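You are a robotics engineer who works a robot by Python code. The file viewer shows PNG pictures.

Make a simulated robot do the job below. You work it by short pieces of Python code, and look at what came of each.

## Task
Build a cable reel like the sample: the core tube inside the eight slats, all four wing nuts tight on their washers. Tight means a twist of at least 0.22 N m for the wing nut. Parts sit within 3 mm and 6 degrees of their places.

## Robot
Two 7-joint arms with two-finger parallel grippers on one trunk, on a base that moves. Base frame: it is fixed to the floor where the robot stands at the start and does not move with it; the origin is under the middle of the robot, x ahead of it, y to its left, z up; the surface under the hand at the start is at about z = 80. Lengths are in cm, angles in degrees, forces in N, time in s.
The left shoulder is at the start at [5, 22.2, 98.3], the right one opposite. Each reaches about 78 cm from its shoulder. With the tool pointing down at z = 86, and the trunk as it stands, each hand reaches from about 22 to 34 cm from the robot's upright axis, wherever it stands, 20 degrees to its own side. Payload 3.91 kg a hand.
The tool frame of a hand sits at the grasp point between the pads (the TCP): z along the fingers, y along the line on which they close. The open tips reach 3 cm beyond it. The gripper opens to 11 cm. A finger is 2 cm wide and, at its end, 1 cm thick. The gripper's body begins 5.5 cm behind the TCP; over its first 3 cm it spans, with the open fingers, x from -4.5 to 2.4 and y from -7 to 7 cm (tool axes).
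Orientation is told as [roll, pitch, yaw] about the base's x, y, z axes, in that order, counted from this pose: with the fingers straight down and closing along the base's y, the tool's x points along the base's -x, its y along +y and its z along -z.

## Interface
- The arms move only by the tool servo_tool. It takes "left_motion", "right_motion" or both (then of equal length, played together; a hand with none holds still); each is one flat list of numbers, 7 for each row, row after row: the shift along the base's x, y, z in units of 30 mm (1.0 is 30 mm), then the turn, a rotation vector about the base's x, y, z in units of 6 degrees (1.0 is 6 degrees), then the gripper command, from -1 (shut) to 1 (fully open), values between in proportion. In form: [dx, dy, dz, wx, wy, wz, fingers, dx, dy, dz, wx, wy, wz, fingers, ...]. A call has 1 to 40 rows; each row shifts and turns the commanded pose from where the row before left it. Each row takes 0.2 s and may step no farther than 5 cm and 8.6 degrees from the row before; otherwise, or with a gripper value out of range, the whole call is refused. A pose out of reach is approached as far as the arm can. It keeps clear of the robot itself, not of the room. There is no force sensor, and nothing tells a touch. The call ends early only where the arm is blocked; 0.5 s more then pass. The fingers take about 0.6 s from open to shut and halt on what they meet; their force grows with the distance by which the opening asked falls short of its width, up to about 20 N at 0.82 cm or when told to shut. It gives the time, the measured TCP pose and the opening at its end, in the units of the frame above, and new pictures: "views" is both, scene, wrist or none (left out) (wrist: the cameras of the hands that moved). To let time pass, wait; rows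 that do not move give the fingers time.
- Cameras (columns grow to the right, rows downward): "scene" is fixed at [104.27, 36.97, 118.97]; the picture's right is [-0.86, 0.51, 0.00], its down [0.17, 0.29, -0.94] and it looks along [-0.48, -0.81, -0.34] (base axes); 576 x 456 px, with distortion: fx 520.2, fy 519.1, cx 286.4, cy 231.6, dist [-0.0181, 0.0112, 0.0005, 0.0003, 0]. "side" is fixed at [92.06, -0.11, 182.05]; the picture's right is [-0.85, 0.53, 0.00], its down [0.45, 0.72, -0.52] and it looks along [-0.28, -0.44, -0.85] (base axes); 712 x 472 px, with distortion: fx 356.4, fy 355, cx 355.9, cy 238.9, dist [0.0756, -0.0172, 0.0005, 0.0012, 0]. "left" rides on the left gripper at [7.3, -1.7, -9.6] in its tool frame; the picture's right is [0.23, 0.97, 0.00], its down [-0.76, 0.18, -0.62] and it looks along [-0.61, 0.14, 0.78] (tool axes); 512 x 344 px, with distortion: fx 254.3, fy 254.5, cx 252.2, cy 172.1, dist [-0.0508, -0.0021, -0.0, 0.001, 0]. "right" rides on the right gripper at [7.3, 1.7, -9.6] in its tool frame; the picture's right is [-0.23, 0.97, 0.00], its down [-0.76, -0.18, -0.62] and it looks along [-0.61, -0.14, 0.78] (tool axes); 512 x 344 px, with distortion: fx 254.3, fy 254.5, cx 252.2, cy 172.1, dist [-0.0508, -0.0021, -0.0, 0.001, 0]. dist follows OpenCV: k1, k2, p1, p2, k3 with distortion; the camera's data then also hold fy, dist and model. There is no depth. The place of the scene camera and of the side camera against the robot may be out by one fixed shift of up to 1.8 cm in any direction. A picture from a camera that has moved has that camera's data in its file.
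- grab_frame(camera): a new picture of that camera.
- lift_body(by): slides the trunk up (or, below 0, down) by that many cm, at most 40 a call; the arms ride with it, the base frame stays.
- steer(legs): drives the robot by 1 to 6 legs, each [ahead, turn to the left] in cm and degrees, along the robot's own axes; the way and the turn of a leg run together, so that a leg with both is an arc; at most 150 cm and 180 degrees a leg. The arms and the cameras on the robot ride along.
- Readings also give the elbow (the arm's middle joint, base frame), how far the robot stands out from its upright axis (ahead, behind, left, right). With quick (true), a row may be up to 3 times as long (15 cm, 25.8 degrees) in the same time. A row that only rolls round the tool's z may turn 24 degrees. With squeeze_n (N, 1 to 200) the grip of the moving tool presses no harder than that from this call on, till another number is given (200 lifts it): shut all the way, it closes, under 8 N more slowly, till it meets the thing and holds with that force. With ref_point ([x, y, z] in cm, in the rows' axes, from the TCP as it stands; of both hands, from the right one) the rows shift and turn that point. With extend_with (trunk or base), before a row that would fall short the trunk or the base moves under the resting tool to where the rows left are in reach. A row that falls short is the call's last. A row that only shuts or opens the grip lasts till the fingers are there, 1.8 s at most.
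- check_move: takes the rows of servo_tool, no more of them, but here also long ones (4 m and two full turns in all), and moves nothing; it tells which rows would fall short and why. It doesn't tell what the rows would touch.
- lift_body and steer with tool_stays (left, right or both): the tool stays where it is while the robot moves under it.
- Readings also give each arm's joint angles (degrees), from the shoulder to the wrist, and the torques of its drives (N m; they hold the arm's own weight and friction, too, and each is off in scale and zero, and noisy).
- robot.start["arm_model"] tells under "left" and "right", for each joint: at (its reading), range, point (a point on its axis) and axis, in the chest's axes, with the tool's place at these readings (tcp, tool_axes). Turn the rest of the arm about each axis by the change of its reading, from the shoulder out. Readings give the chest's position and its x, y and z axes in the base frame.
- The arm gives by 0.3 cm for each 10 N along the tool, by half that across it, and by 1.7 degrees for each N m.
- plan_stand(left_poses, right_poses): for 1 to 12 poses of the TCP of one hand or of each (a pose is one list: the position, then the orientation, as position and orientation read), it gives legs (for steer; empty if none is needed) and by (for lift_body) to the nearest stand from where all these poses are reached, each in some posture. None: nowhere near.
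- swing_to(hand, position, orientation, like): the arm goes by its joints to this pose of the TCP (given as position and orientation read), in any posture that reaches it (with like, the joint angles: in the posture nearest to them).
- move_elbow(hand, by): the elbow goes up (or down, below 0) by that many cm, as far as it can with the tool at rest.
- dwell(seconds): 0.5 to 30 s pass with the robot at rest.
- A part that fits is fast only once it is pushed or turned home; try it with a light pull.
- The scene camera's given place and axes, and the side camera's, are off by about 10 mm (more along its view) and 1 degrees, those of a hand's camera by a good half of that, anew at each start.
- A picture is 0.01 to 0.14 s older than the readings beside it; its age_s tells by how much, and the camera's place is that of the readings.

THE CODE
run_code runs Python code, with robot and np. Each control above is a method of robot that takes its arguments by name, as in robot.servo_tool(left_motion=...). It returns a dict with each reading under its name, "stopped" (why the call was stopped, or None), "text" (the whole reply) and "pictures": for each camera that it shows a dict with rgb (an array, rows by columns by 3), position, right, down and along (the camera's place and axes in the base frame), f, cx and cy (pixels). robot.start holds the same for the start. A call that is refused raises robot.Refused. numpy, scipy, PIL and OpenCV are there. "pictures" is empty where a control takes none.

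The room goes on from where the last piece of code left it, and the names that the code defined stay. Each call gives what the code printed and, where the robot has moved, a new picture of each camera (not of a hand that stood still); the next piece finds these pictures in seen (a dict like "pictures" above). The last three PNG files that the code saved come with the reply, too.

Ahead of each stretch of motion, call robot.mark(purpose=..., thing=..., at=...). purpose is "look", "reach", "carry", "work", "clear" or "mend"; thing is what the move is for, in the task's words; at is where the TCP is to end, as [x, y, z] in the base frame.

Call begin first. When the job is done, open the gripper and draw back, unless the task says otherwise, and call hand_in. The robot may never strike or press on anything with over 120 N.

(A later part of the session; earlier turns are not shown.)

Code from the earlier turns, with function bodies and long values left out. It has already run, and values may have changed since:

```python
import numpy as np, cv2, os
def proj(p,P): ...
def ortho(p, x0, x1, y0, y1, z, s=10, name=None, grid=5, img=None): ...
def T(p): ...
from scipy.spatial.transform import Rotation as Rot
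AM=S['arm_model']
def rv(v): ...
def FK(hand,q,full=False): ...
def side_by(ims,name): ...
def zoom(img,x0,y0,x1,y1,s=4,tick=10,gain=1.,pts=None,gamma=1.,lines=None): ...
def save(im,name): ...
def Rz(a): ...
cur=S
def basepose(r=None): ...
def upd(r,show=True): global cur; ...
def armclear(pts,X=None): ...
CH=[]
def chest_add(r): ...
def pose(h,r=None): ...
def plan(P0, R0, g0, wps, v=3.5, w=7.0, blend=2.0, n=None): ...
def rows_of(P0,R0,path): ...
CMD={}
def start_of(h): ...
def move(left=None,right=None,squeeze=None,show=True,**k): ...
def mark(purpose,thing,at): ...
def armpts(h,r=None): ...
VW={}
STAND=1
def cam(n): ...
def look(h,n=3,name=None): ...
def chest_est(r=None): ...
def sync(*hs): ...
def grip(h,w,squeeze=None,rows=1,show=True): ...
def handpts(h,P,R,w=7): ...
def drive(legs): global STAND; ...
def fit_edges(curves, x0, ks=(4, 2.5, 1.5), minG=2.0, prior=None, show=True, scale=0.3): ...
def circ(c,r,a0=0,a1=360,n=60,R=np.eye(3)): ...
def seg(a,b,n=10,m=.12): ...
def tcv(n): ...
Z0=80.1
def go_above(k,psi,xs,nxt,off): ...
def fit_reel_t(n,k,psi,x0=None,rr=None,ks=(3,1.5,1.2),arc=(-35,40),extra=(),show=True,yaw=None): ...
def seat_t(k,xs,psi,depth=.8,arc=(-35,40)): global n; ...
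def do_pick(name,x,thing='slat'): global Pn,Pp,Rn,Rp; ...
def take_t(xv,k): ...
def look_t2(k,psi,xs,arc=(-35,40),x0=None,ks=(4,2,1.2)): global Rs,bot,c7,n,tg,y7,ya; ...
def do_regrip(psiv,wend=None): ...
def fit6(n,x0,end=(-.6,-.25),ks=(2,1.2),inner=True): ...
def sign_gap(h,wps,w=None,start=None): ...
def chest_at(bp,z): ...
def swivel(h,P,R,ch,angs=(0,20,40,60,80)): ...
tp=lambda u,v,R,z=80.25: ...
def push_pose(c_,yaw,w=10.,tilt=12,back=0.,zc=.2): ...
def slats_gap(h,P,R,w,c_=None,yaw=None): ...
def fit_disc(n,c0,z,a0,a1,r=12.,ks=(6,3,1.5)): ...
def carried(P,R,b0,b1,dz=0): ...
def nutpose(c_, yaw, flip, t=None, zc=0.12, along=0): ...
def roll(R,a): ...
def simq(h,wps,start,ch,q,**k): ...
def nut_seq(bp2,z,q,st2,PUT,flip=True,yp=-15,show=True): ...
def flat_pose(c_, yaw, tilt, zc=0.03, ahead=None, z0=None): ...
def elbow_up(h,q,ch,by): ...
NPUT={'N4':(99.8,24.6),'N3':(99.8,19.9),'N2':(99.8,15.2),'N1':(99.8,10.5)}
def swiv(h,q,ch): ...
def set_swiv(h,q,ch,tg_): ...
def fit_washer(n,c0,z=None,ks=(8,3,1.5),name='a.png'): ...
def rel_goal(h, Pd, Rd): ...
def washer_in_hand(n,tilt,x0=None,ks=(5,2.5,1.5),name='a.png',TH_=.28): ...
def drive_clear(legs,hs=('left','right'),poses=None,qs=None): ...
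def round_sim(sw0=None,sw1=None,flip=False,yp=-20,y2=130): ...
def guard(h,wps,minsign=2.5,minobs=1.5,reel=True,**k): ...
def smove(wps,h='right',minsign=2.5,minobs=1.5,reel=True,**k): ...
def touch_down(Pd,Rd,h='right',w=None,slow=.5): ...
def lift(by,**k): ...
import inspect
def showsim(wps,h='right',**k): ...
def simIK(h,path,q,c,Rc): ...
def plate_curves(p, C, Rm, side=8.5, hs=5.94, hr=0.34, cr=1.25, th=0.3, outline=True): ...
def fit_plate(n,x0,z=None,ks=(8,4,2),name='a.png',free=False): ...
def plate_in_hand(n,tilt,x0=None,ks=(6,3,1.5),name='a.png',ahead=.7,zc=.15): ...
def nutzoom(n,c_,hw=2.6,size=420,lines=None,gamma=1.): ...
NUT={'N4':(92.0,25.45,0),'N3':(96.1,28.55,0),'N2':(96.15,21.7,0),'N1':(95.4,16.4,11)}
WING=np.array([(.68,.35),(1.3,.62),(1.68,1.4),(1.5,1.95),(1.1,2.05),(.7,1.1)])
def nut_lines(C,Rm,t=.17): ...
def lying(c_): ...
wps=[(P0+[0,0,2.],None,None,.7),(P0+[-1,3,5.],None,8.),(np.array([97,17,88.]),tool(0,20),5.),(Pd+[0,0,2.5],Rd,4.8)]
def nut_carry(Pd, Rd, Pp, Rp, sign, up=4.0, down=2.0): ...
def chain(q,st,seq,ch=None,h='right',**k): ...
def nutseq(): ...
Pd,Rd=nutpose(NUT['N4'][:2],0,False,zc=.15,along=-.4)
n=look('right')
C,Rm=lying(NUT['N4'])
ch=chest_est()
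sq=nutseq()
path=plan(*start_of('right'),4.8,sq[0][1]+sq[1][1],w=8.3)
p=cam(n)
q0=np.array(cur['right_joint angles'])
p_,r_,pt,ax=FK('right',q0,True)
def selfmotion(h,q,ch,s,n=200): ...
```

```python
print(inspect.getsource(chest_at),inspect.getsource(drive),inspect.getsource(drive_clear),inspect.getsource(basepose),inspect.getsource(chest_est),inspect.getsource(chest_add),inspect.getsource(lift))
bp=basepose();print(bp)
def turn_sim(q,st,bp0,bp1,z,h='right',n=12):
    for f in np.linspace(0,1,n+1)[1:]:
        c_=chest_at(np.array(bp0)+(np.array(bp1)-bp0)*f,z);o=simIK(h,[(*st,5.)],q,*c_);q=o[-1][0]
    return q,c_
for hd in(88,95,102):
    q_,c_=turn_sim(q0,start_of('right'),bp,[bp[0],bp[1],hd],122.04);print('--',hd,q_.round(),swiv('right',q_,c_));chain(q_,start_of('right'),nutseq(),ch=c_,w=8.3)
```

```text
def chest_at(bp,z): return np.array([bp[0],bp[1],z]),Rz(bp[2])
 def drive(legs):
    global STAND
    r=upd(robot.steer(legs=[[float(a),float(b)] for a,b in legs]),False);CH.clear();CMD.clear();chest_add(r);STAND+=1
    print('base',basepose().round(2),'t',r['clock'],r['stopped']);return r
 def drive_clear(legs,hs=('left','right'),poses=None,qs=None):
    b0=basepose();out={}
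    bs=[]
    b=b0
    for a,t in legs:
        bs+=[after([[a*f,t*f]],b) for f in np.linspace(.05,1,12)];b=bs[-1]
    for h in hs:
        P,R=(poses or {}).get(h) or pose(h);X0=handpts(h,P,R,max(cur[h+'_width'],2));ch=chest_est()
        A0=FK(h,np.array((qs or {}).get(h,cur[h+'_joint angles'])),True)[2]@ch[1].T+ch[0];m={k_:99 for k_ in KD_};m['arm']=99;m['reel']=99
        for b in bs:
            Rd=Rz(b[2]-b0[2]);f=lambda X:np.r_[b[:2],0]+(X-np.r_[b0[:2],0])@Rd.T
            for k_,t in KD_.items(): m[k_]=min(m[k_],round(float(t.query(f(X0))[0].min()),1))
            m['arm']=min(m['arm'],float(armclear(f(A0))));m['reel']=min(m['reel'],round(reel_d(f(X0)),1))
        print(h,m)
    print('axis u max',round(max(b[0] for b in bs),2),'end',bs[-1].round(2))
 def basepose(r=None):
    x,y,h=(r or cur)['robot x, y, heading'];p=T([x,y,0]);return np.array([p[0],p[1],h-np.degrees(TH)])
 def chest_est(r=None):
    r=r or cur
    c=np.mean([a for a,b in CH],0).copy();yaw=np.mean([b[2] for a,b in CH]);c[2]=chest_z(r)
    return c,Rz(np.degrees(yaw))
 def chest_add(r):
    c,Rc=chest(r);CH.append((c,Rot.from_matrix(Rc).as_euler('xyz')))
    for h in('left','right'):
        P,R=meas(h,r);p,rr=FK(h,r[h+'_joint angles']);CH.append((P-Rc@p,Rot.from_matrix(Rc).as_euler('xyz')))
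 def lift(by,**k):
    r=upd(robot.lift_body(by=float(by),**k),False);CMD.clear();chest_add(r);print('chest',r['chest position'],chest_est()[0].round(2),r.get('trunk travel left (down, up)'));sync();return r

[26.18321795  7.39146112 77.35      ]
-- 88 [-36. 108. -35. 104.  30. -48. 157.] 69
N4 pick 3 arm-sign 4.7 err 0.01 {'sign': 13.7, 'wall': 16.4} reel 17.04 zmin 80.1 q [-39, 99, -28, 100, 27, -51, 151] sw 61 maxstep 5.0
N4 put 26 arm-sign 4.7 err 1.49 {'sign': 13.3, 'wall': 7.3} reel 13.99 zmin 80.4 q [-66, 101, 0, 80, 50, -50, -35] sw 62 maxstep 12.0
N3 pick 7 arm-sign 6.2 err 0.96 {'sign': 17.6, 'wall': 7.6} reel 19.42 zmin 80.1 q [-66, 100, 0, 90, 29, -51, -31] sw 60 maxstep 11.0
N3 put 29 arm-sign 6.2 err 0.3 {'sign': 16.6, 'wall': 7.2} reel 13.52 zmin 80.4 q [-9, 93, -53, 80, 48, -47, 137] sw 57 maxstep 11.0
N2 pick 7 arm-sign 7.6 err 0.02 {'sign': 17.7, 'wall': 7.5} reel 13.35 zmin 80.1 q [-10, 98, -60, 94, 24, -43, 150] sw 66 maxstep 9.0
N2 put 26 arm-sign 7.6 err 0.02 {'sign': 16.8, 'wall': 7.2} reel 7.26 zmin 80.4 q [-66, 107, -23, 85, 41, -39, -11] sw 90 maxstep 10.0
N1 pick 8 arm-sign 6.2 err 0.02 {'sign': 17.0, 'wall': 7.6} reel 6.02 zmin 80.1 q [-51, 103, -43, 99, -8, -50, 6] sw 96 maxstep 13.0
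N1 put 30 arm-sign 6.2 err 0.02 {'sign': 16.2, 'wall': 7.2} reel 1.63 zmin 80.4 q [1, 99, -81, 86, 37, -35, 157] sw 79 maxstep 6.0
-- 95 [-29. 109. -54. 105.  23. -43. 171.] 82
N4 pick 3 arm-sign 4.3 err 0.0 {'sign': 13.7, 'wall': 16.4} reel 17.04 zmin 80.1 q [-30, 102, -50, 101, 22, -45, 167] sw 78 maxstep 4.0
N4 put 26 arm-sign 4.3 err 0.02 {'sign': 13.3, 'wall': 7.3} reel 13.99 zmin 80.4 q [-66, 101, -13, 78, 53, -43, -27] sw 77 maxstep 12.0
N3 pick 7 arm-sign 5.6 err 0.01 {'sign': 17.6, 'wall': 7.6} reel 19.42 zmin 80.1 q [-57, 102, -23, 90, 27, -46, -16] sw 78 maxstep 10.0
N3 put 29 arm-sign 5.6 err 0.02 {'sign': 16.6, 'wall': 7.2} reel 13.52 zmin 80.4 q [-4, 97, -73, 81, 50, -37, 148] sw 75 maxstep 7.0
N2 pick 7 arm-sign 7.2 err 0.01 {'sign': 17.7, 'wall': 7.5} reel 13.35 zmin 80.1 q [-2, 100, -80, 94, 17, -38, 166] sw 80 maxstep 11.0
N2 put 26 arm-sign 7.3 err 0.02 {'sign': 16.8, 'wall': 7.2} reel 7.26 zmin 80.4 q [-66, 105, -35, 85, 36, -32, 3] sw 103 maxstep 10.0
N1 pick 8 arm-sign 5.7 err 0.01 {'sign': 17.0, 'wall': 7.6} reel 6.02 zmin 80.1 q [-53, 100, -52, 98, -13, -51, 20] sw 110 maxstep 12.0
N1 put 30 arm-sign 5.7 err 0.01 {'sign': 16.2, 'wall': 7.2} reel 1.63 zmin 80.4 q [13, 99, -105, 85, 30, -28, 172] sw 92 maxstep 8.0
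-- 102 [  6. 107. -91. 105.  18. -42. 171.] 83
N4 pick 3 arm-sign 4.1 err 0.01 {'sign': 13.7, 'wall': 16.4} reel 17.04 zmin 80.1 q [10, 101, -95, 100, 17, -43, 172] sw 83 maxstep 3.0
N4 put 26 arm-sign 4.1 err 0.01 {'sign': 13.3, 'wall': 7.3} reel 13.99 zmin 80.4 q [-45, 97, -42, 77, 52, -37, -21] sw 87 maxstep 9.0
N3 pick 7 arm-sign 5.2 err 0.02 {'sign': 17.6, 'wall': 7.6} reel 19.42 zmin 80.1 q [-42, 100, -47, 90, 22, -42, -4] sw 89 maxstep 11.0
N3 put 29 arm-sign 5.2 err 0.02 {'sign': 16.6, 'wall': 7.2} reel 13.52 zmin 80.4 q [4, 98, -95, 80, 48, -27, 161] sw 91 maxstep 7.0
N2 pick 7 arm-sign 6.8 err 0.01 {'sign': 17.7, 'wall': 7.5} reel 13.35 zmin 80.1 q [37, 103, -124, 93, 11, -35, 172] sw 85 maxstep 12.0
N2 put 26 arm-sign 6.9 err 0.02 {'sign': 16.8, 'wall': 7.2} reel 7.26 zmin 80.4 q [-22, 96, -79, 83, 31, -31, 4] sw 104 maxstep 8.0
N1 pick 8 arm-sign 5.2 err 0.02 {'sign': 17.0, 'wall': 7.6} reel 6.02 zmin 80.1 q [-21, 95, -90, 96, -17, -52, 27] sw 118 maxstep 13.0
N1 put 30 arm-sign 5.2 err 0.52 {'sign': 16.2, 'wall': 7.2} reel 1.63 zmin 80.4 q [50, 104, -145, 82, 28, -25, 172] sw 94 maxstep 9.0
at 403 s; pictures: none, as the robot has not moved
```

```python
P0,R0_=start_of('right')
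qb=simIK('right',[(P0+[0,0,1],R0_,5)],[29,85,-72,99,28,-65,123],*ch)[0][0];print(qb.round())
for f in np.linspace(0,1,7):
    p_,r_=FK('right',q0+(qb-q0)*f);P=ch[1]@p_+ch[0];R=ch[1]@r_;print(round(f,2),(P-P0).round(1),handpts('right',P,R,4.8)[:,2].min().round(1))
for hd,sw in((88,35),(88,45),(95,40),(95,50)):
    q_,c_=turn_sim(q0,start_of('right'),bp,[bp[0],bp[1],hd],122.04);o=selfmotion('right',q_,c_,-1);o=[q for q in o if swiv('right',q,c_)>=sw];q2=o[-1]
    print('--',hd,q_.round(),'->',q2.round(),swiv('right',q2,c_),'q1min',min(q[0] for q in o).round(),'dz',(FK('right',q2,True)[2][3]-FK('right',q_,True)[2][3])[2].round(1));chain(q2,start_of('right'),nutseq(),ch=c_,w=8.3)
```

```text
[ 30.  87. -71. 102.  30. -66. 122.]
0.0 [ 0.   0.1 -0. ] 83.1
0.17 [ 2.7 -2.   2.5] 85.6
0.33 [ 4.  -3.9  3.5] 86.6
0.5 [ 4.  -4.9  3.3] 86.5
0.67 [ 3.2 -4.6  2.5] 85.6
0.83 [ 1.7 -2.9  1.5] 84.6
1.0 [-0. -0.  1.] 84.1
-- 88 [-36. 108. -35. 104.  30. -48. 157.] -> [  86.  102. -133.  104.   26.  -61.  127.] 35 q1min -34.0 dz -6.6
N4 pick 3 arm-sign 4.8 err 0.0 {'sign': 13.7, 'wall': 16.4} reel 17.04 zmin 80.1 q [85, 96, -140, 100, 25, -57, 136] sw 44 maxstep 5.0
N4 put 26 arm-sign 4.8 err 0.02 {'sign': 13.3, 'wall': 7.3} reel 13.99 zmin 80.4 q [67, 84, -124, 76, 45, -58, -42] sw 50 maxstep 9.0
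N3 pick 7 arm-sign 6.3 err 0.01 {'sign': 17.6, 'wall': 7.6} reel 19.42 zmin 80.1 q [67, 87, -125, 89, 26, -56, -41] sw 48 maxstep 6.0
N3 put 29 arm-sign 6.3 err 0.01 {'sign': 16.6, 'wall': 7.2} reel 13.52 zmin 80.4 q [90, 94, -145, 80, 45, -52, 132] sw 48 maxstep 7.0
N2 pick 7 arm-sign 7.1 err 0.0 {'sign': 17.7, 'wall': 7.5} reel 13.35 zmin 80.1 q [91, 103, -144, 94, 23, -49, 129] sw 43 maxstep 5.0
N2 put 26 arm-sign 7.1 err 0.02 {'sign': 16.8, 'wall': 7.2} reel 7.26 zmin 80.4 q [49, 94, -116, 85, 36, -51, -33] sw 61 maxstep 8.0
N1 pick 8 arm-sign 6.3 err 0.01 {'sign': 17.0, 'wall': 7.6} reel 6.02 zmin 80.1 q [49, 100, -126, 99, -7, -47, -18] sw 73 maxstep 10.0
N1 put 30 arm-sign 0.3 err 0.01 {'sign': 16.2, 'wall': 7.2} reel 1.63 zmin 80.4 q [121, 132, -141, 86, 22, -61, 99] sw 6 maxstep 6.0
-- 88 [-36. 108. -35. 104.  30. -48. 157.] -> [  48.   99. -102.  104.   28.  -57.  135.] 45 q1min -34.0 dz -4.2
N4 pick 3 arm-sign 4.9 err 0.01 {'sign': 13.7, 'wall': 16.4} reel 17.04 zmin 80.1 q [47, 94, -105, 100, 26, -55, 140] sw 48 maxstep 3.0
N4 put 26 arm-sign 4.9 err 0.02 {'sign': 13.3, 'wall': 7.3} reel 13.99 zmin 80.4 q [38, 85, -92, 76, 43, -60, -45] sw 45 maxstep 9.0
N3 pick 7 arm-sign 6.3 err 0.01 {'sign': 17.6, 'wall': 7.6} reel 19.42 zmin 80.1 q [37, 88, -93, 89, 25, -57, -42] sw 46 maxstep 5.0
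N3 put 29 arm-sign 6.3 err 0.02 {'sign': 16.6, 'wall': 7.2} reel 13.52 zmin 80.4 q [48, 93, -107, 81, 47, -49, 134] sw 53 maxstep 8.0
N2 pick 7 arm-sign 7.5 err 0.01 {'sign': 17.7, 'wall': 7.5} reel 13.35 zmin 80.1 q [47, 97, -110, 94, 24, -46, 141] sw 56 maxstep 7.0
N2 put 26 arm-sign 7.6 err 0.02 {'sign': 16.8, 'wall': 7.2} reel 7.26 zmin 80.4 q [20, 94, -89, 85, 37, -50, -30] sw 64 maxstep 8.0
N1 pick 8 arm-sign 6.4 err 0.02 {'sign': 17.0, 'wall': 7.6} reel 6.02 zmin 80.1 q [17, 98, -100, 99, -7, -48, -11] sw 80 maxstep 11.0
N1 put 30 arm-sign 6.4 err 0.01 {'sign': 16.2, 'wall': 7.2} reel 1.63 zmin 80.4 q [64, 103, -131, 86, 36, -42, 141] sw 61 maxstep 6.0
-- 95 [-29. 109. -54. 105.  23. -43. 171.] -> [  80.  112. -132.  105.   24.  -57.  130.] 40 q1min -27.0 dz -6.3
N4 pick 3 arm-sign 4.5 err 0.0 {'sign': 13.7, 'wall': 16.4} reel 17.04 zmin 80.1 q [82, 106, -140, 101, 22, -54, 138] sw 47 maxstep 5.0
N4 put 26 arm-sign 4.5 err 0.02 {'sign': 13.3, 'wall': 7.3} reel 13.99 zmin 80.4 q [47, 91, -111, 78, 46, -52, -37] sw 59 maxstep 9.0
N3 pick 7 arm-sign 6.0 err 0.02 {'sign': 17.6, 'wall': 7.6} reel 19.42 zmin 80.1 q [46, 94, -112, 90, 24, -52, -32] sw 58 maxstep 6.0
N3 put 29 arm-sign 6.0 err 0.01 {'sign': 16.6, 'wall': 7.2} reel 13.52 zmin 80.4 q [87, 104, -144, 81, 43, -49, 132] sw 50 maxstep 7.0
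N2 pick 7 arm-sign 6.8 err 0.0 {'sign': 17.7, 'wall': 7.5} reel 13.35 zmin 80.1 q [85, 112, -143, 94, 21, -46, 132] sw 48 maxstep 6.0
N2 put 26 arm-sign 6.8 err 0.02 {'sign': 16.8, 'wall': 7.2} reel 7.26 zmin 80.4 q [27, 97, -108, 85, 36, -42, -20] sw 78 maxstep 8.0
N1 pick 8 arm-sign 6.1 err 0.02 {'sign': 17.0, 'wall': 7.6} reel 6.02 zmin 80.1 q [28, 99, -121, 98, -13, -48, 3] sw 93 maxstep 12.0
N1 put 30 arm-sign 6.1 err 0.01 {'sign': 16.2, 'wall': 7.2} reel 1.63 zmin 80.4 q [98, 127, -142, 85, 30, -49, 117] sw 34 maxstep 6.0
-- 95 [-29. 109. -54. 105.  23. -43. 171.] -> [  62.  107. -120.  105.   25.  -54.  139.] 50 q1min -27.0 dz -4.1
N4 pick 3 arm-sign 4.6 err 0.0 {'sign': 13.7, 'wall': 16.4} reel 17.04 zmin 80.1 q [62, 101, -126, 101, 23, -52, 146] sw 56 maxstep 4.0
N4 put 26 arm-sign 4.7 err 0.02 {'sign': 13.3, 'wall': 7.3} reel 13.99 zmin 80.4 q [35, 91, -99, 78, 46, -52, -37] sw 59 maxstep 9.0
N3 pick 7 arm-sign 6.0 err 0.02 {'sign': 17.6, 'wall': 7.6} reel 19.42 zmin 80.1 q [34, 94, -100, 90, 24, -51, -31] sw 59 maxstep 7.0
N3 put 29 arm-sign 6.0 err 0.01 {'sign': 16.6, 'wall': 7.2} reel 13.52 zmin 80.4 q [63, 99, -129, 81, 47, -44, 139] sw 61 maxstep 7.0
N2 pick 7 arm-sign 7.2 err 0.01 {'sign': 17.7, 'wall': 7.5} reel 13.35 zmin 80.1 q [65, 105, -132, 94, 20, -42, 145] sw 61 maxstep 7.0
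N2 put 26 arm-sign 7.3 err 0.02 {'sign': 16.8, 'wall': 7.2} reel 7.26 zmin 80.4 q [15, 97, -98, 85, 36, -42, -18] sw 81 maxstep 8.0
N1 pick 8 arm-sign 6.1 err 0.02 {'sign': 17.0, 'wall': 7.6} reel 6.02 zmin 80.1 q [15, 98, -110, 98, -13, -49, 6] sw 96 maxstep 12.0
N1 put 30 arm-sign 6.1 err 0.01 {'sign': 16.2, 'wall': 7.2} reel 1.63 zmin 80.4 q [78, 113, -144, 85, 34, -40, 138] sw 60 maxstep 6.0
at 403 s; pictures: none, as the robot has not moved
```

```python
drive_clear([[0,9]],hs=('left',))
Pb=pose('right')[0]
r=upd(robot.steer(legs=[[0,9.]],tool_stays='right'),False);CH.clear();CMD.clear();chest_add(r);STAND+=1;sync()
print(r['stopped'],basepose().round(2),(pose('right')[0]-Pb).round(2),cur['right_joint angles'])
ch=chest_est();q0=np.array(cur['right_joint angles']);print('sw',swiv('right',q0,ch))
o=selfmotion('right',q0,ch,-1);z0_=FK('right',q0,True)[2][3][2]
for q in o[::8]: print(q.round().astype(int),swiv('right',q,ch),(FK('right',q,True)[2][3][2]-z0_).round(1))
```

```text
left {'sign': 21.7, 'dbox': 85.7, 'sample': 99, 'wall': 52.7, 'arm': 28.0, 'reel': 51.4}
axis u max 26.18 end [26.18  7.39 86.35]
None [25.97  7.6  86.15] [ 0.01  0.03 -0.01] [-37.6, 106.4, -30.2, 103.3, 30.2, -48.5, 152.9]
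sw 65
[-36 106 -31 103  30 -49 152] 64 -0.1
[-24 102 -38 103  30 -51 146] 58 -1.1
[-12  99 -48 103  30 -53 143] 53 -1.9
[  0  98 -58 103  29 -54 140] 50 -2.4
[ 12  97 -68 103  29 -55 138] 48 -2.9
[ 24  97 -79 103  29 -56 137] 46 -3.3
[ 36  97 -89 103  29 -57 135] 45 -3.7
[  47   97 -100  103   28  -57  134] 43 -4.1
[  59   97 -111  103   28  -58  132] 41 -4.5
[  71   98 -121  103   28  -59  130] 39 -5.1
[  83   99 -131  103   27  -60  128] 36 -5.8
[  95  101 -141  103   26  -61  125] 32 -6.8
at 406 s; pictures: scene, left, side
```

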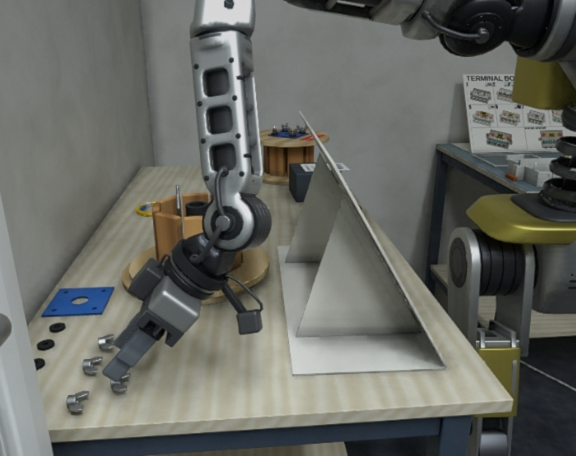

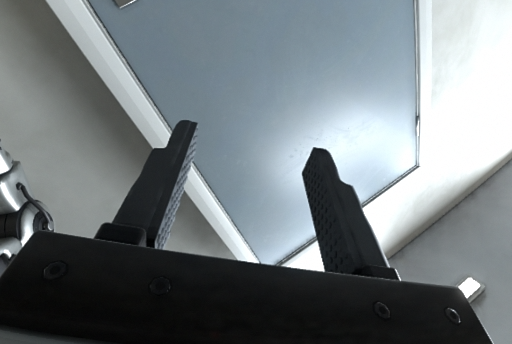

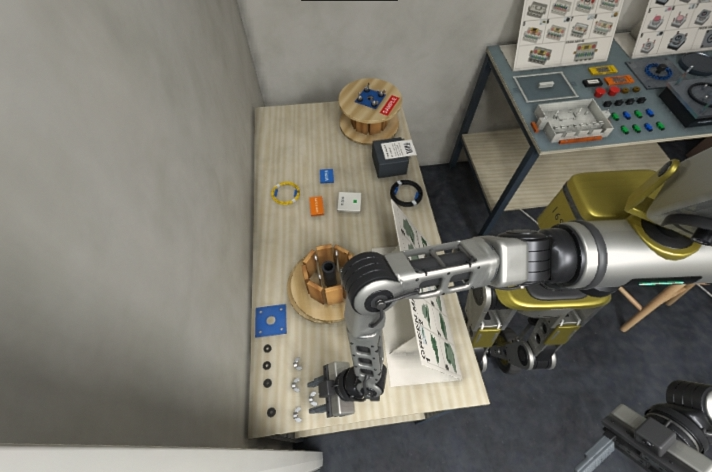

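```python
def elbow(by,h='right'):
    r=robot.move_elbow(hand=h,by=float(by));upd(r,False);chest_add(r);CMD.pop(h,None);sync(h)
    print('elbow',T(r[h+'_elbow']).round(1),r[h+'_joint angles'],'sw',swiv(h,r[h+'_joint angles'],chest_est()),r['stopped'],'t',r['clock']);return r
elbow(-3.7)
print((pose('right')[0]-Pb).round(2))
chain(np.array(cur['right_joint angles']),start_of('right'),nutseq()[:4],w=8.3)
def nut_curves(p,C,Rm,t=.17):
    # outline edges of a nut as the camera sees them
    cl=Rm.T@(p['position']-C);out=[];sy=np.sign(cl[1])
    for s in(-1,1):
        for i in range(5):
            a,b=[C+Rm@[s*WING[j,0],sy*t,WING[j,1]] for j in(i,i+1)];out.append((p,*seg(a,b,4,.2)))
    az=np.degrees(np.arctan2(cl[1],cl[0]))
    out.append((p,*circ(C,HUBR,az-70,az+70,12,Rm)))
    if cl[2]>2: out.append((p,*circ(C+Rm[:,2]*HUBH,.3,az-90,az+90,10,Rm)))
    return out
HUBR,HUBH=.69,.95
def fit_lying(n,x0,ks=(4,2.5,1.5),name='a.png',pr=(.12,.3,4,.05,6)):
    p=cam(n);x0=np.r_[x0[:3],0,0]
    def f(x):
        C,Rm=lying(x[:3]);return C+[0,0,x[3]],Rm@Rz(x[4])
    x=fit_edges(lambda x:nut_curves(p,*f(x)),x0,ks,prior=lambda y:(y-x0)/np.array(pr));C,Rm=f(x)
    save(np.hstack([nutzoom(n,C+Rm[:,2],size=600,lines=l) for l in(None,nut_lines(C,Rm))]),name);return x
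n=look('right');print(n);x=fit_lying('R134',NUT['N4']);x=fit_lying(n,NUT['N4'])
```

```text
elbow [ 78.5   8.8 123.7] [26.0, 96.1, -81.1, 102.8, 28.6, -56.0, 136.4] sw 46 None t 408.2
[ 0.04 -0.03 -0.01]
N4 pick 3 arm-sign 4.9 err 0.01 {'sign': 13.8, 'wall': 16.4} reel 17.04 zmin 80.1 q [25, 91, -83, 98, 26, -55, 139] sw 47 maxstep 3.0
N4 put 26 arm-sign 4.9 err 0.02 {'sign': 13.3, 'wall': 7.3} reel 13.99 zmin 80.4 q [23, 82, -72, 74, 40, -62, -48] sw 39 maxstep 9.0
N3 pick 7 arm-sign 6.1 err 0.02 {'sign': 17.6, 'wall': 7.6} reel 19.42 zmin 80.1 q [21, 85, -74, 87, 24, -57, -46] sw 41 maxstep 5.0
N3 put 29 arm-sign 6.2 err 0.02 {'sign': 16.6, 'wall': 7.2} reel 13.52 zmin 80.4 q [26, 90, -83, 79, 46, -50, 133] sw 51 maxstep 8.0
R135
  fit [91.731 25.447  1.697  0.107  0.051] n 57 med px 0.18
  fit [91.801 25.432  1.254  0.131  0.352] n 56 med px 0.19
at 408 s; pictures: scene, side, a.png
```

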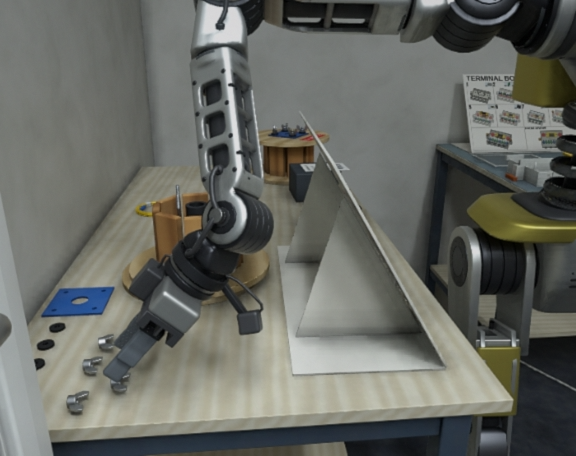

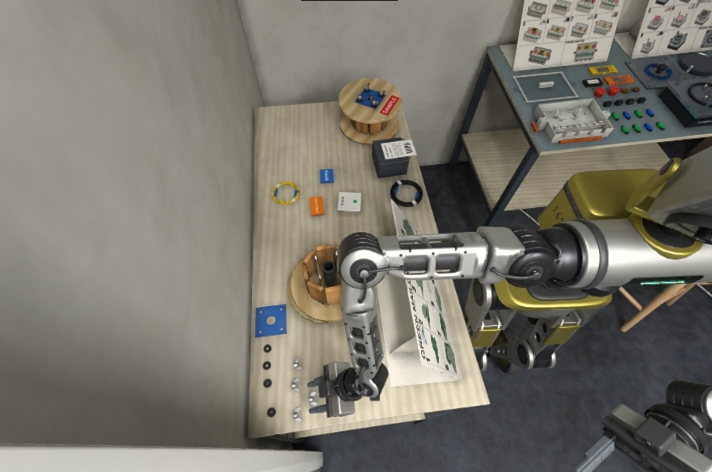

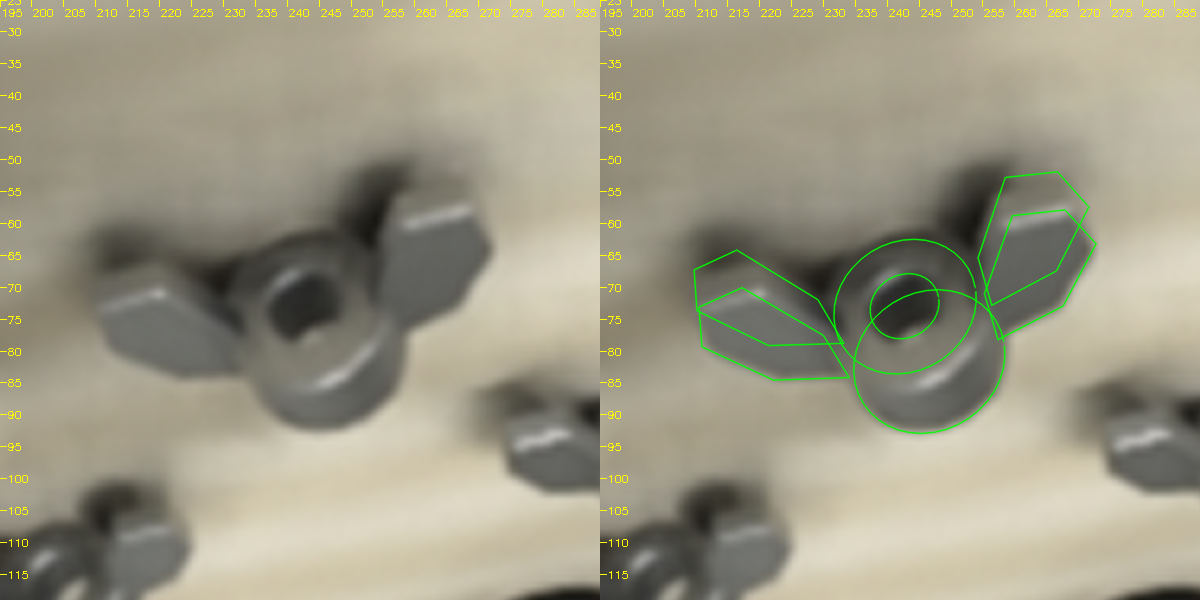

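```python
NUT['N4']=(91.93,25.43,1.)
Pd,Rd=nutpose(NUT['N4'][:2],1.,False,zc=.17,along=-.38)
e=touch_down(Pd,Rd,w=4.4)
n=look('right');print(n);x=fit_lying(n,NUT['N4'])
ns=look('scene');save(zoom(VW[ns]['rgb'],70,330,190,410,9,10,gamma=.8),'b.png')
```

```text
guard 5 rows; arm-sign 4.9 err 0.0 {'sign': 13.6, 'wall': 16.4, 'reel': 16.95} zmin 80.1 q [25, 91, -83, 99, 25, -55, 140] sw 48 q6min 55.0
  r at [90.4  25.51 83.07] err [0.03 0.1  0.09] [ 0.2  0.3 -0.2] w 4.48 q [24.5, 91.6, -82.3, 98.5, 25.6, -54.7, 139.2] el [ 77.9   9.8 122. ]
  t 409.6 rows 5 chest z 122.57
  off [0.03 0.1  0.09] F [-1.4 -0.4  2.7]
R136
  fit [91.58  25.48   3.013  0.151 -0.311] n 60 med px 0.27
at 410 s; pictures: scene, right, side, a.png, b.png
```

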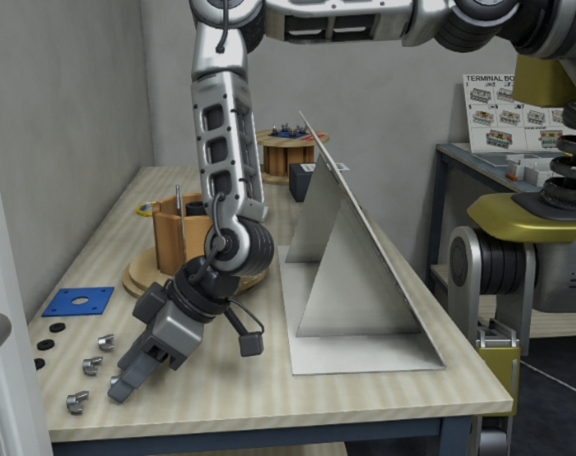

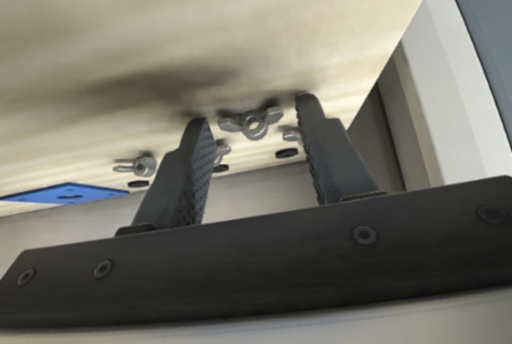

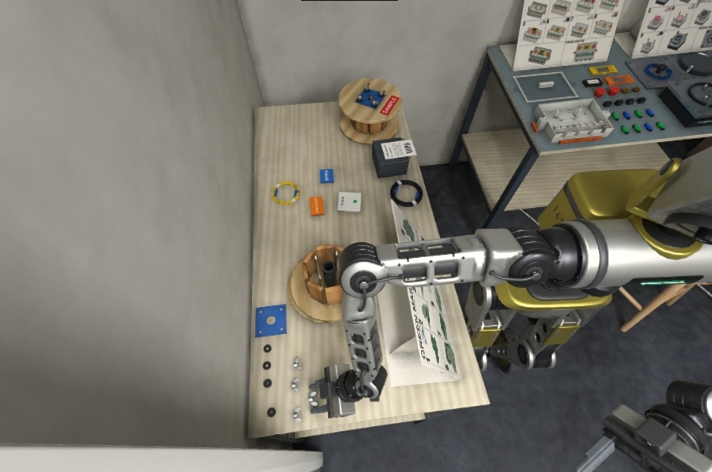

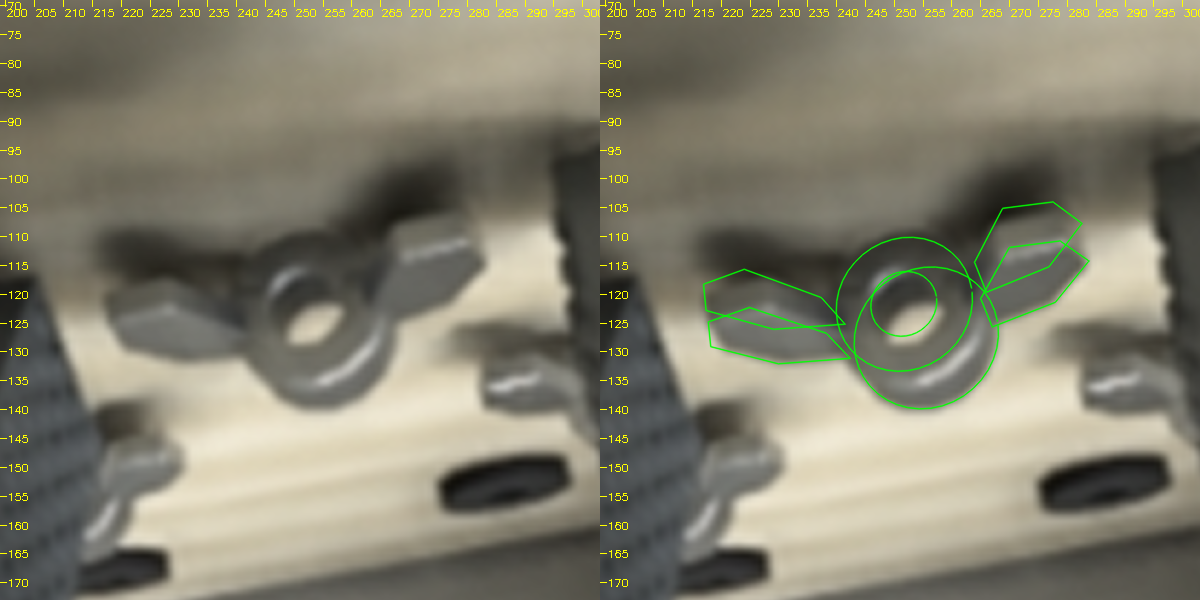

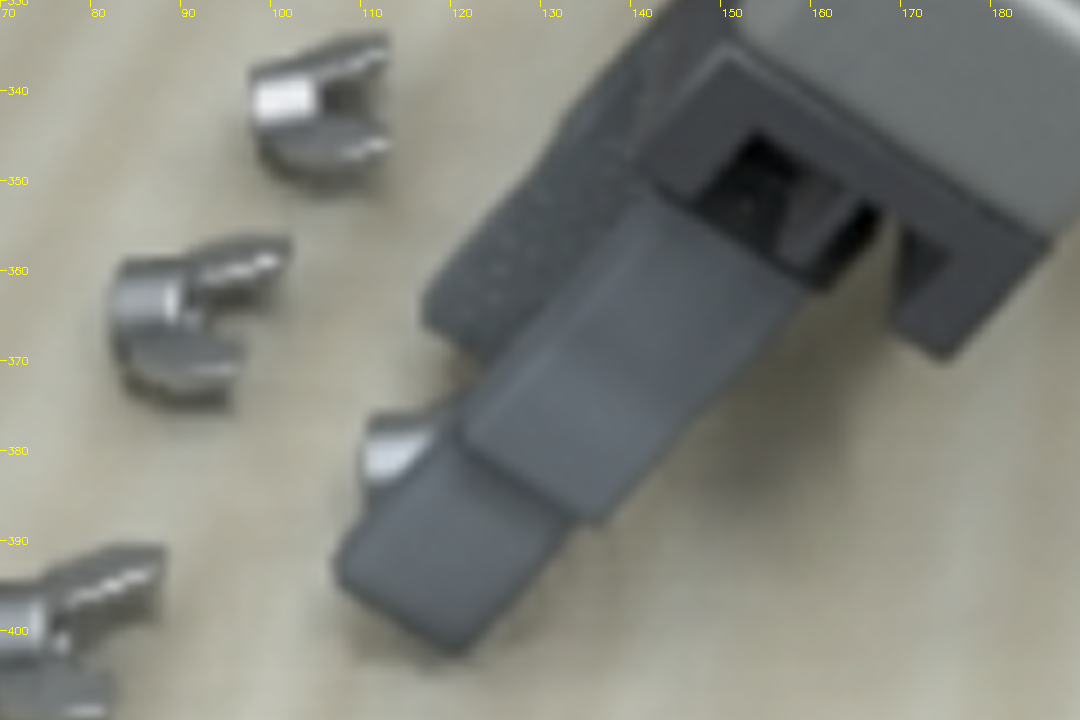

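```python
w_=grip('right',0)
def nut_in_hand(n,x0,ks=(5,3,1.5),name='a.png',pr=(.25,.08,.25,8,3,3),R0n=None):
    tc=tcv(n);x0=np.array(x0,float)
    f=lambda x:(x[:3],R0n@rv(np.radians(x[3:])))
    x=fit_edges(lambda x:nut_curves(tc,*f(x)),x0,ks,prior=lambda y:(y-x0)/np.array(pr));C,Rm=f(x)
    u_,v_=proj(tc,(C+Rm[:,2])[None])[0]
    save(np.hstack([zoom(tc['rgb'],u_-55,v_-50,u_+55,v_+50,5.5,10,gamma=.8,lines=l) for l in(None,[proj(tc,L) for L in nut_lines(C,Rm)])]),name);return C,Rm
n=look('right');P,R=pose('right');C,Rm=lying(NUT['N4']);Cn,Rn=R.T@(C-P),R.T@Rm;print(Cn.round(2))
Ca,Ra=nut_in_hand(n,np.r_[Cn,0,0,0],R0n=Rn,name='b.png')
if 3.0<w_<3.5:
    mark('carry','wing nut',nutpose(NPUT['N4'],-20,True,zc=.45)[0])
    P0,R0_=start_of('right');move(right=[(P0+[0,0,1.2],None,None,.4)])
    n=look('right');print(n);Cb,Rb=nut_in_hand(n,np.r_[Cn,0,0,0],R0n=Rn)
```

```text
grip right 3.27 t 410.3 err [-0.06  0.11  0.05]
[-0.73 -0.12  3.68]
  fit [-0.529  0.028  3.302 -2.35   0.912 -0.096] n 59 med px 0.23
  r at [90.35 25.42 84.3 ] err [-0.03  0.01  0.12] [ 0.1 -0.  -0.2] w 3.27 q [24.7, 93.5, -81.7, 100.7, 26.1, -55.6, 138.6] el [ 78.2   9.4 122.4]
  t 411.3 rows 3 chest z 122.57
R139
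  fit [-0.46   0.036  3.206  1.957  2.184  0.481] n 57 med px 0.25
at 411 s; pictures: scene, right, side, b.png, a.png
```

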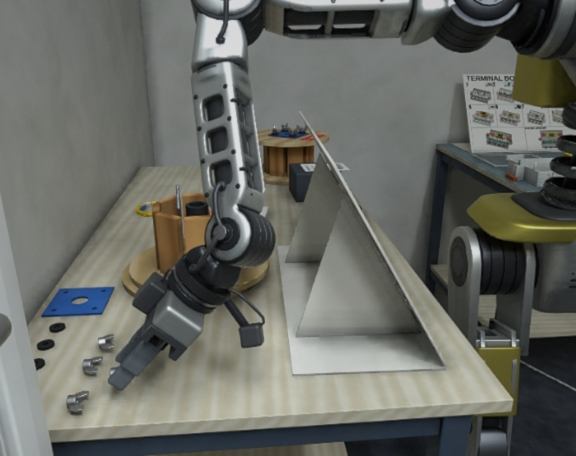

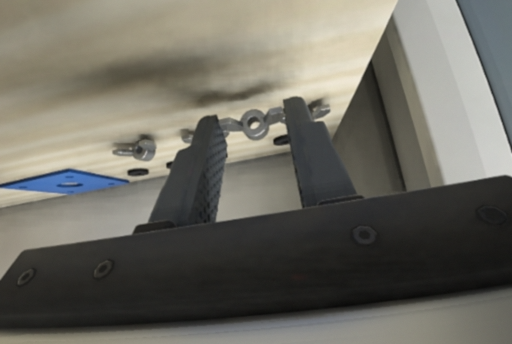

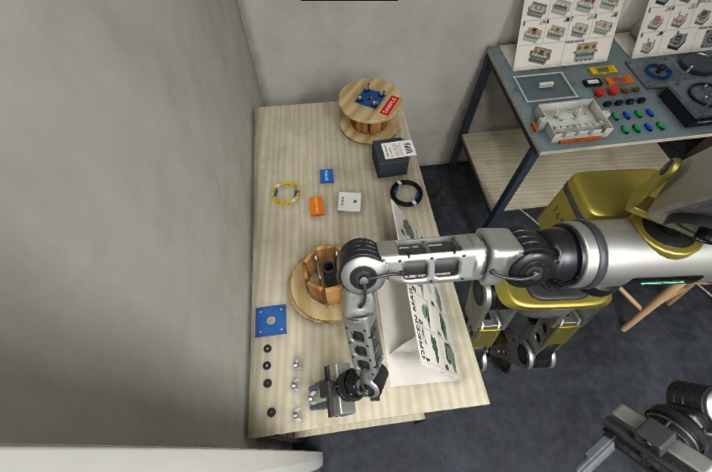

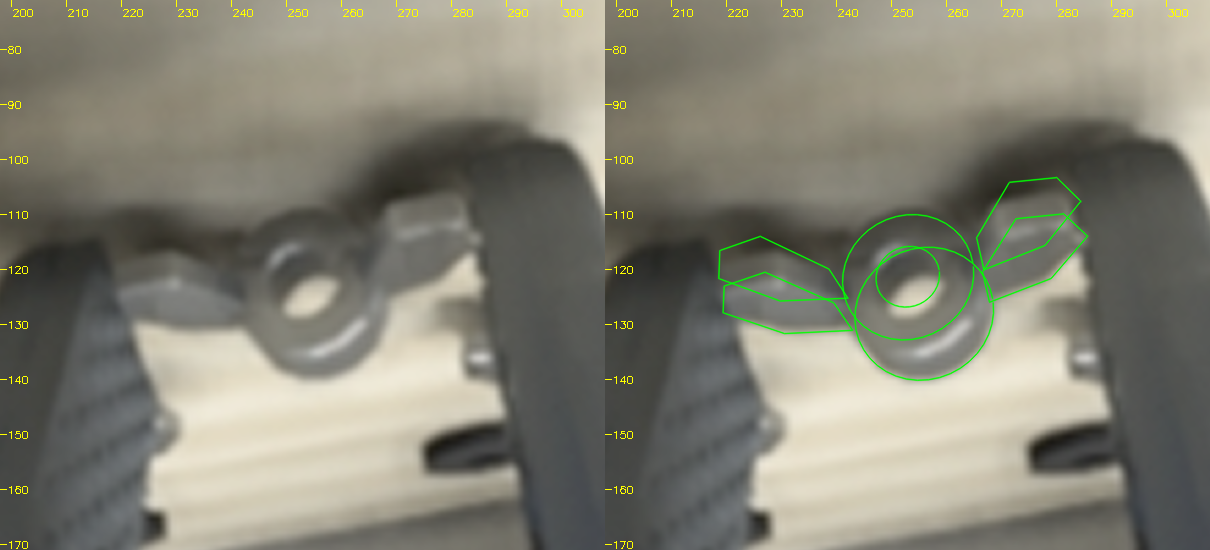

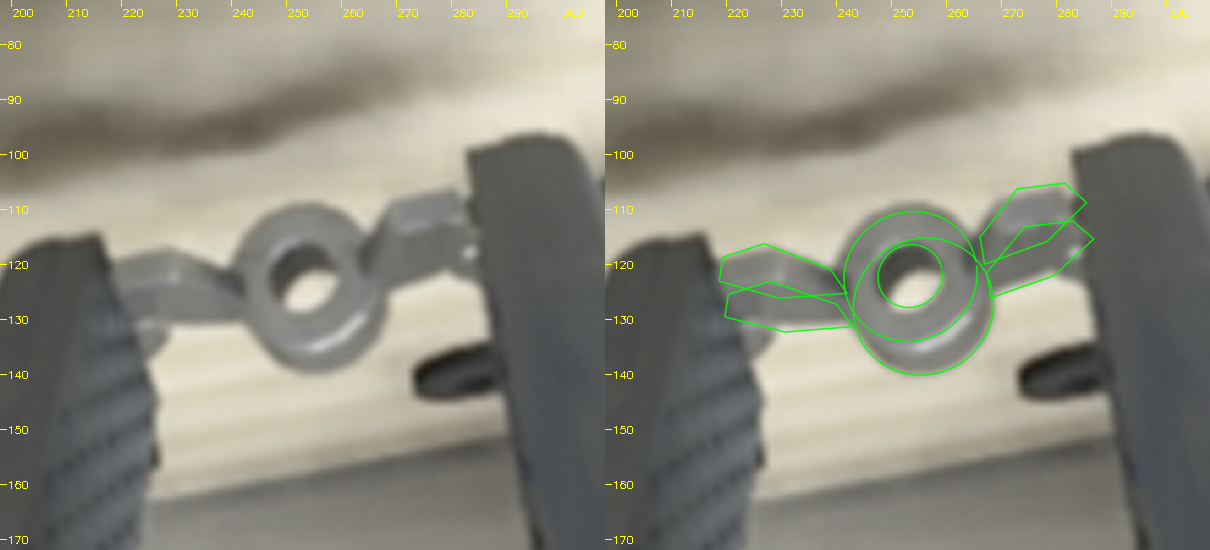

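```python
WING=WING*1.025;HUBR=.715
def nut_lines(C,Rm,t=.17):
    L=[circ(C+Rm[:,2]*z,r,0,366,40,Rm)[0] for z,r in((0,HUBR),(HUBH,HUBR),(HUBH,.31))]
    for s in(-1,1):
        for y in(-t,t): L.append(C+np.array([[s*a,y,b] for a,b in np.vstack([WING,WING[:1]])])@Rm.T)
    return L
Cb,Rb=nut_in_hand(n,np.r_[Cn,0,0,0],R0n=Rn)
Cn=np.array([-.70,0,3.64])
Rp=nutpose([0,0],-20,True)[1];Pp=np.r_[NPUT['N4'],Z0+.03]-Rp@Cn;print((Rp@Rn)[:,2].round(3),Pp.round(2))
P0,R0_=start_of('right')
wps=nut_carry(P0-[0,0,1.2],R0_,Pp,Rp,-1,down=1.2)[1:]
smove(wps,w=8.3)
print('sw',swiv('right',cur['right_joint angles'],chest_est()),'arm-sign',armclear(armpts('right')))
n=look('right');print(n);Cb,Rb=nut_in_hand(n,np.r_[Cn,0,0,0],R0n=Rn)
ns=look('scene');P,R=pose('right');save(np.hstack([nutzoom(ns,P+R@Cn+[0,0,.5],hw=3.5,size=600,lines=l,gamma=.7) for l in(None,nut_lines(P+R@Cn,R@Rn))]),'b.png')
```

```text
fit [-0.698 -0.006  3.551 -7.917 -0.326 -0.692] n 54 med px 0.23
[0.002 0.003 1.   ] [97.7  25.36 83.09]
 guard 24 rows; arm-sign 4.8 err 0.01 {'sign': 13.2, 'wall': 8.5, 'reel': 14.06} zmin 81.5 q [23, 84, -70, 78, 40, -64, -48] sw 38 q6min 56.0
  r at [97.71 25.38 84.36] err [0.02 0.01 0.07] [ 0.1 -0.2 -0.1] w 3.27 q [20.0, 83.9, -67.4, 77.9, 39.5, -64.3, -48.1] el [ 77.8  11.6 118. ]
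  t 416.4 rows 24 chest z 122.57
sw 37 arm-sign 7.6
R140
  fit [-0.779  0.014  3.798  1.186 -0.674 -0.612] n 59 med px 0.19
at 416 s; pictures: scene, right, side, a.png, b.png
```

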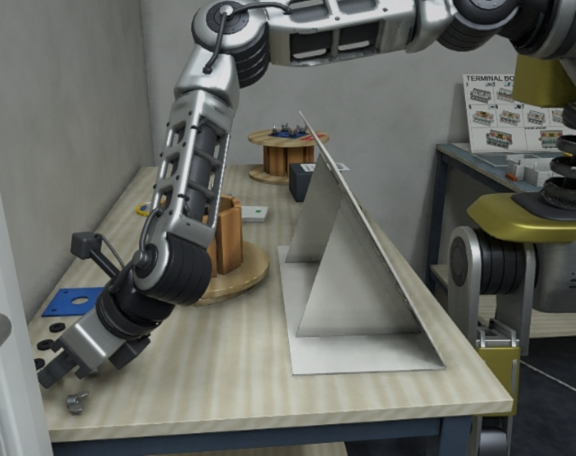

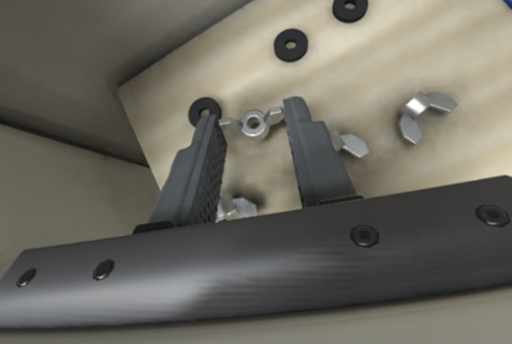

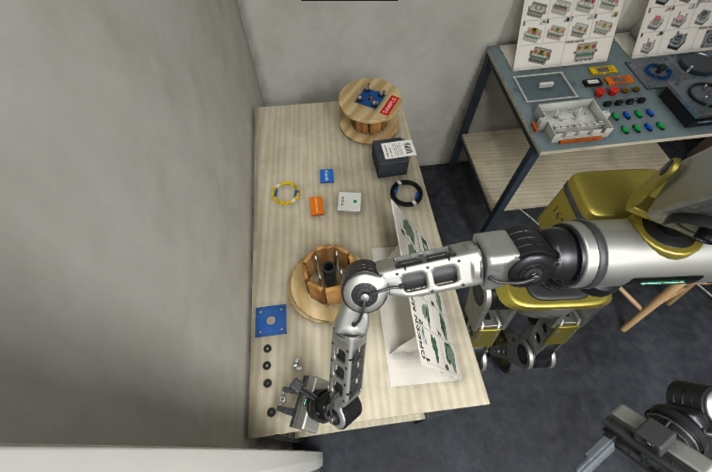

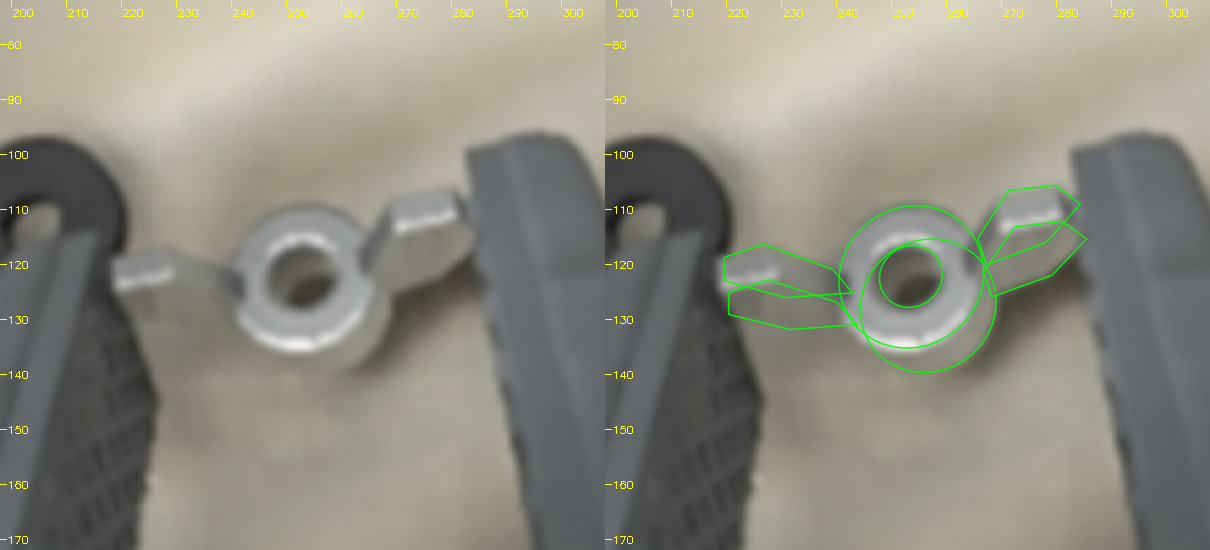

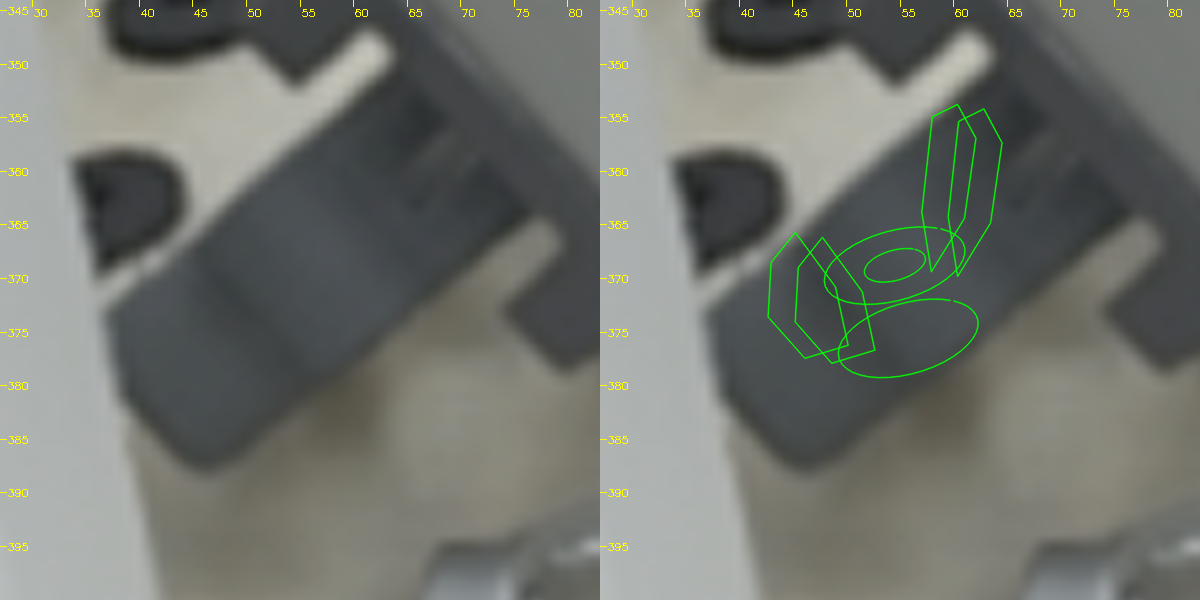

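```python
e=touch_down(Pp,Rp)
n=look('right');Cb,Rb=nut_in_hand(n,np.r_[Cn,0,0,0],R0n=Rn,name='b.png')
mark('clear','wing nut',Pp+[0,0,2])
grip('right',4.4)
def upright(c_): return np.r_[c_[:2],Z0],Rz(c_[2])@Rz(-90)
def fit_up(n,x0,ks=(4,2.5,1.5),name='a.png',pr=(.3,.3,5,.03,3,3)):
    p=cam(n);x0=np.r_[x0[:3],0,0,0]
    def f(x):
        C,Rm=upright(x[:3]);return C+[0,0,x[3]],Rm@rv(np.radians([x[4],x[5],0]))
    x=fit_edges(lambda x:nut_curves(p,*f(x)),x0,ks,prior=lambda y:(y-x0)/np.array(pr));C,Rm=f(x)
    save(np.hstack([nutzoom(n,C+Rm[:,2],size=600,lines=l) for l in(None,nut_lines(C,Rm))]),name);return x
n=look('right');print(n);x=fit_up(n,[*NPUT['N4'],-20]);UP={'N4':x[:3]}
side_by([ortho(cam(n),92,100,13.5,31,Z0+.85,68,grid=1)],'c.png')
```

```text
guard 4 rows; arm-sign 6.8 err 0.01 {'sign': 20.9, 'wall': 8.5, 'reel': 19.43} zmin 80.3 q [20, 82, -68, 75, 39, -63, -48] sw 37 q6min 63.0
  r at [97.65 25.39 83.06] err [-0.03  0.04  0.05] [ 0.2 -0.3 -0.2] w 3.27 q [19.6, 81.8, -67.6, 75.6, 38.7, -63.4, -47.7] el [ 77.8  11.6 117.1]
  t 417.7 rows 4 chest z 122.57
  off [-0.04  0.03 -0.02] F [-0.4  0.5  1.5]
  fit [-0.774 -0.003  3.827  1.608  0.334 -0.133] n 54 med px 0.3
  grip right 4.35 t 418.2 err [-0.03  0.04  0.05]
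R143
  fit [ 99.656  24.474 -20.477  -0.      0.57   -5.048] n 54 med px 0.25
at 418 s; pictures: scene, right, side, b.png, a.png, c.png
```

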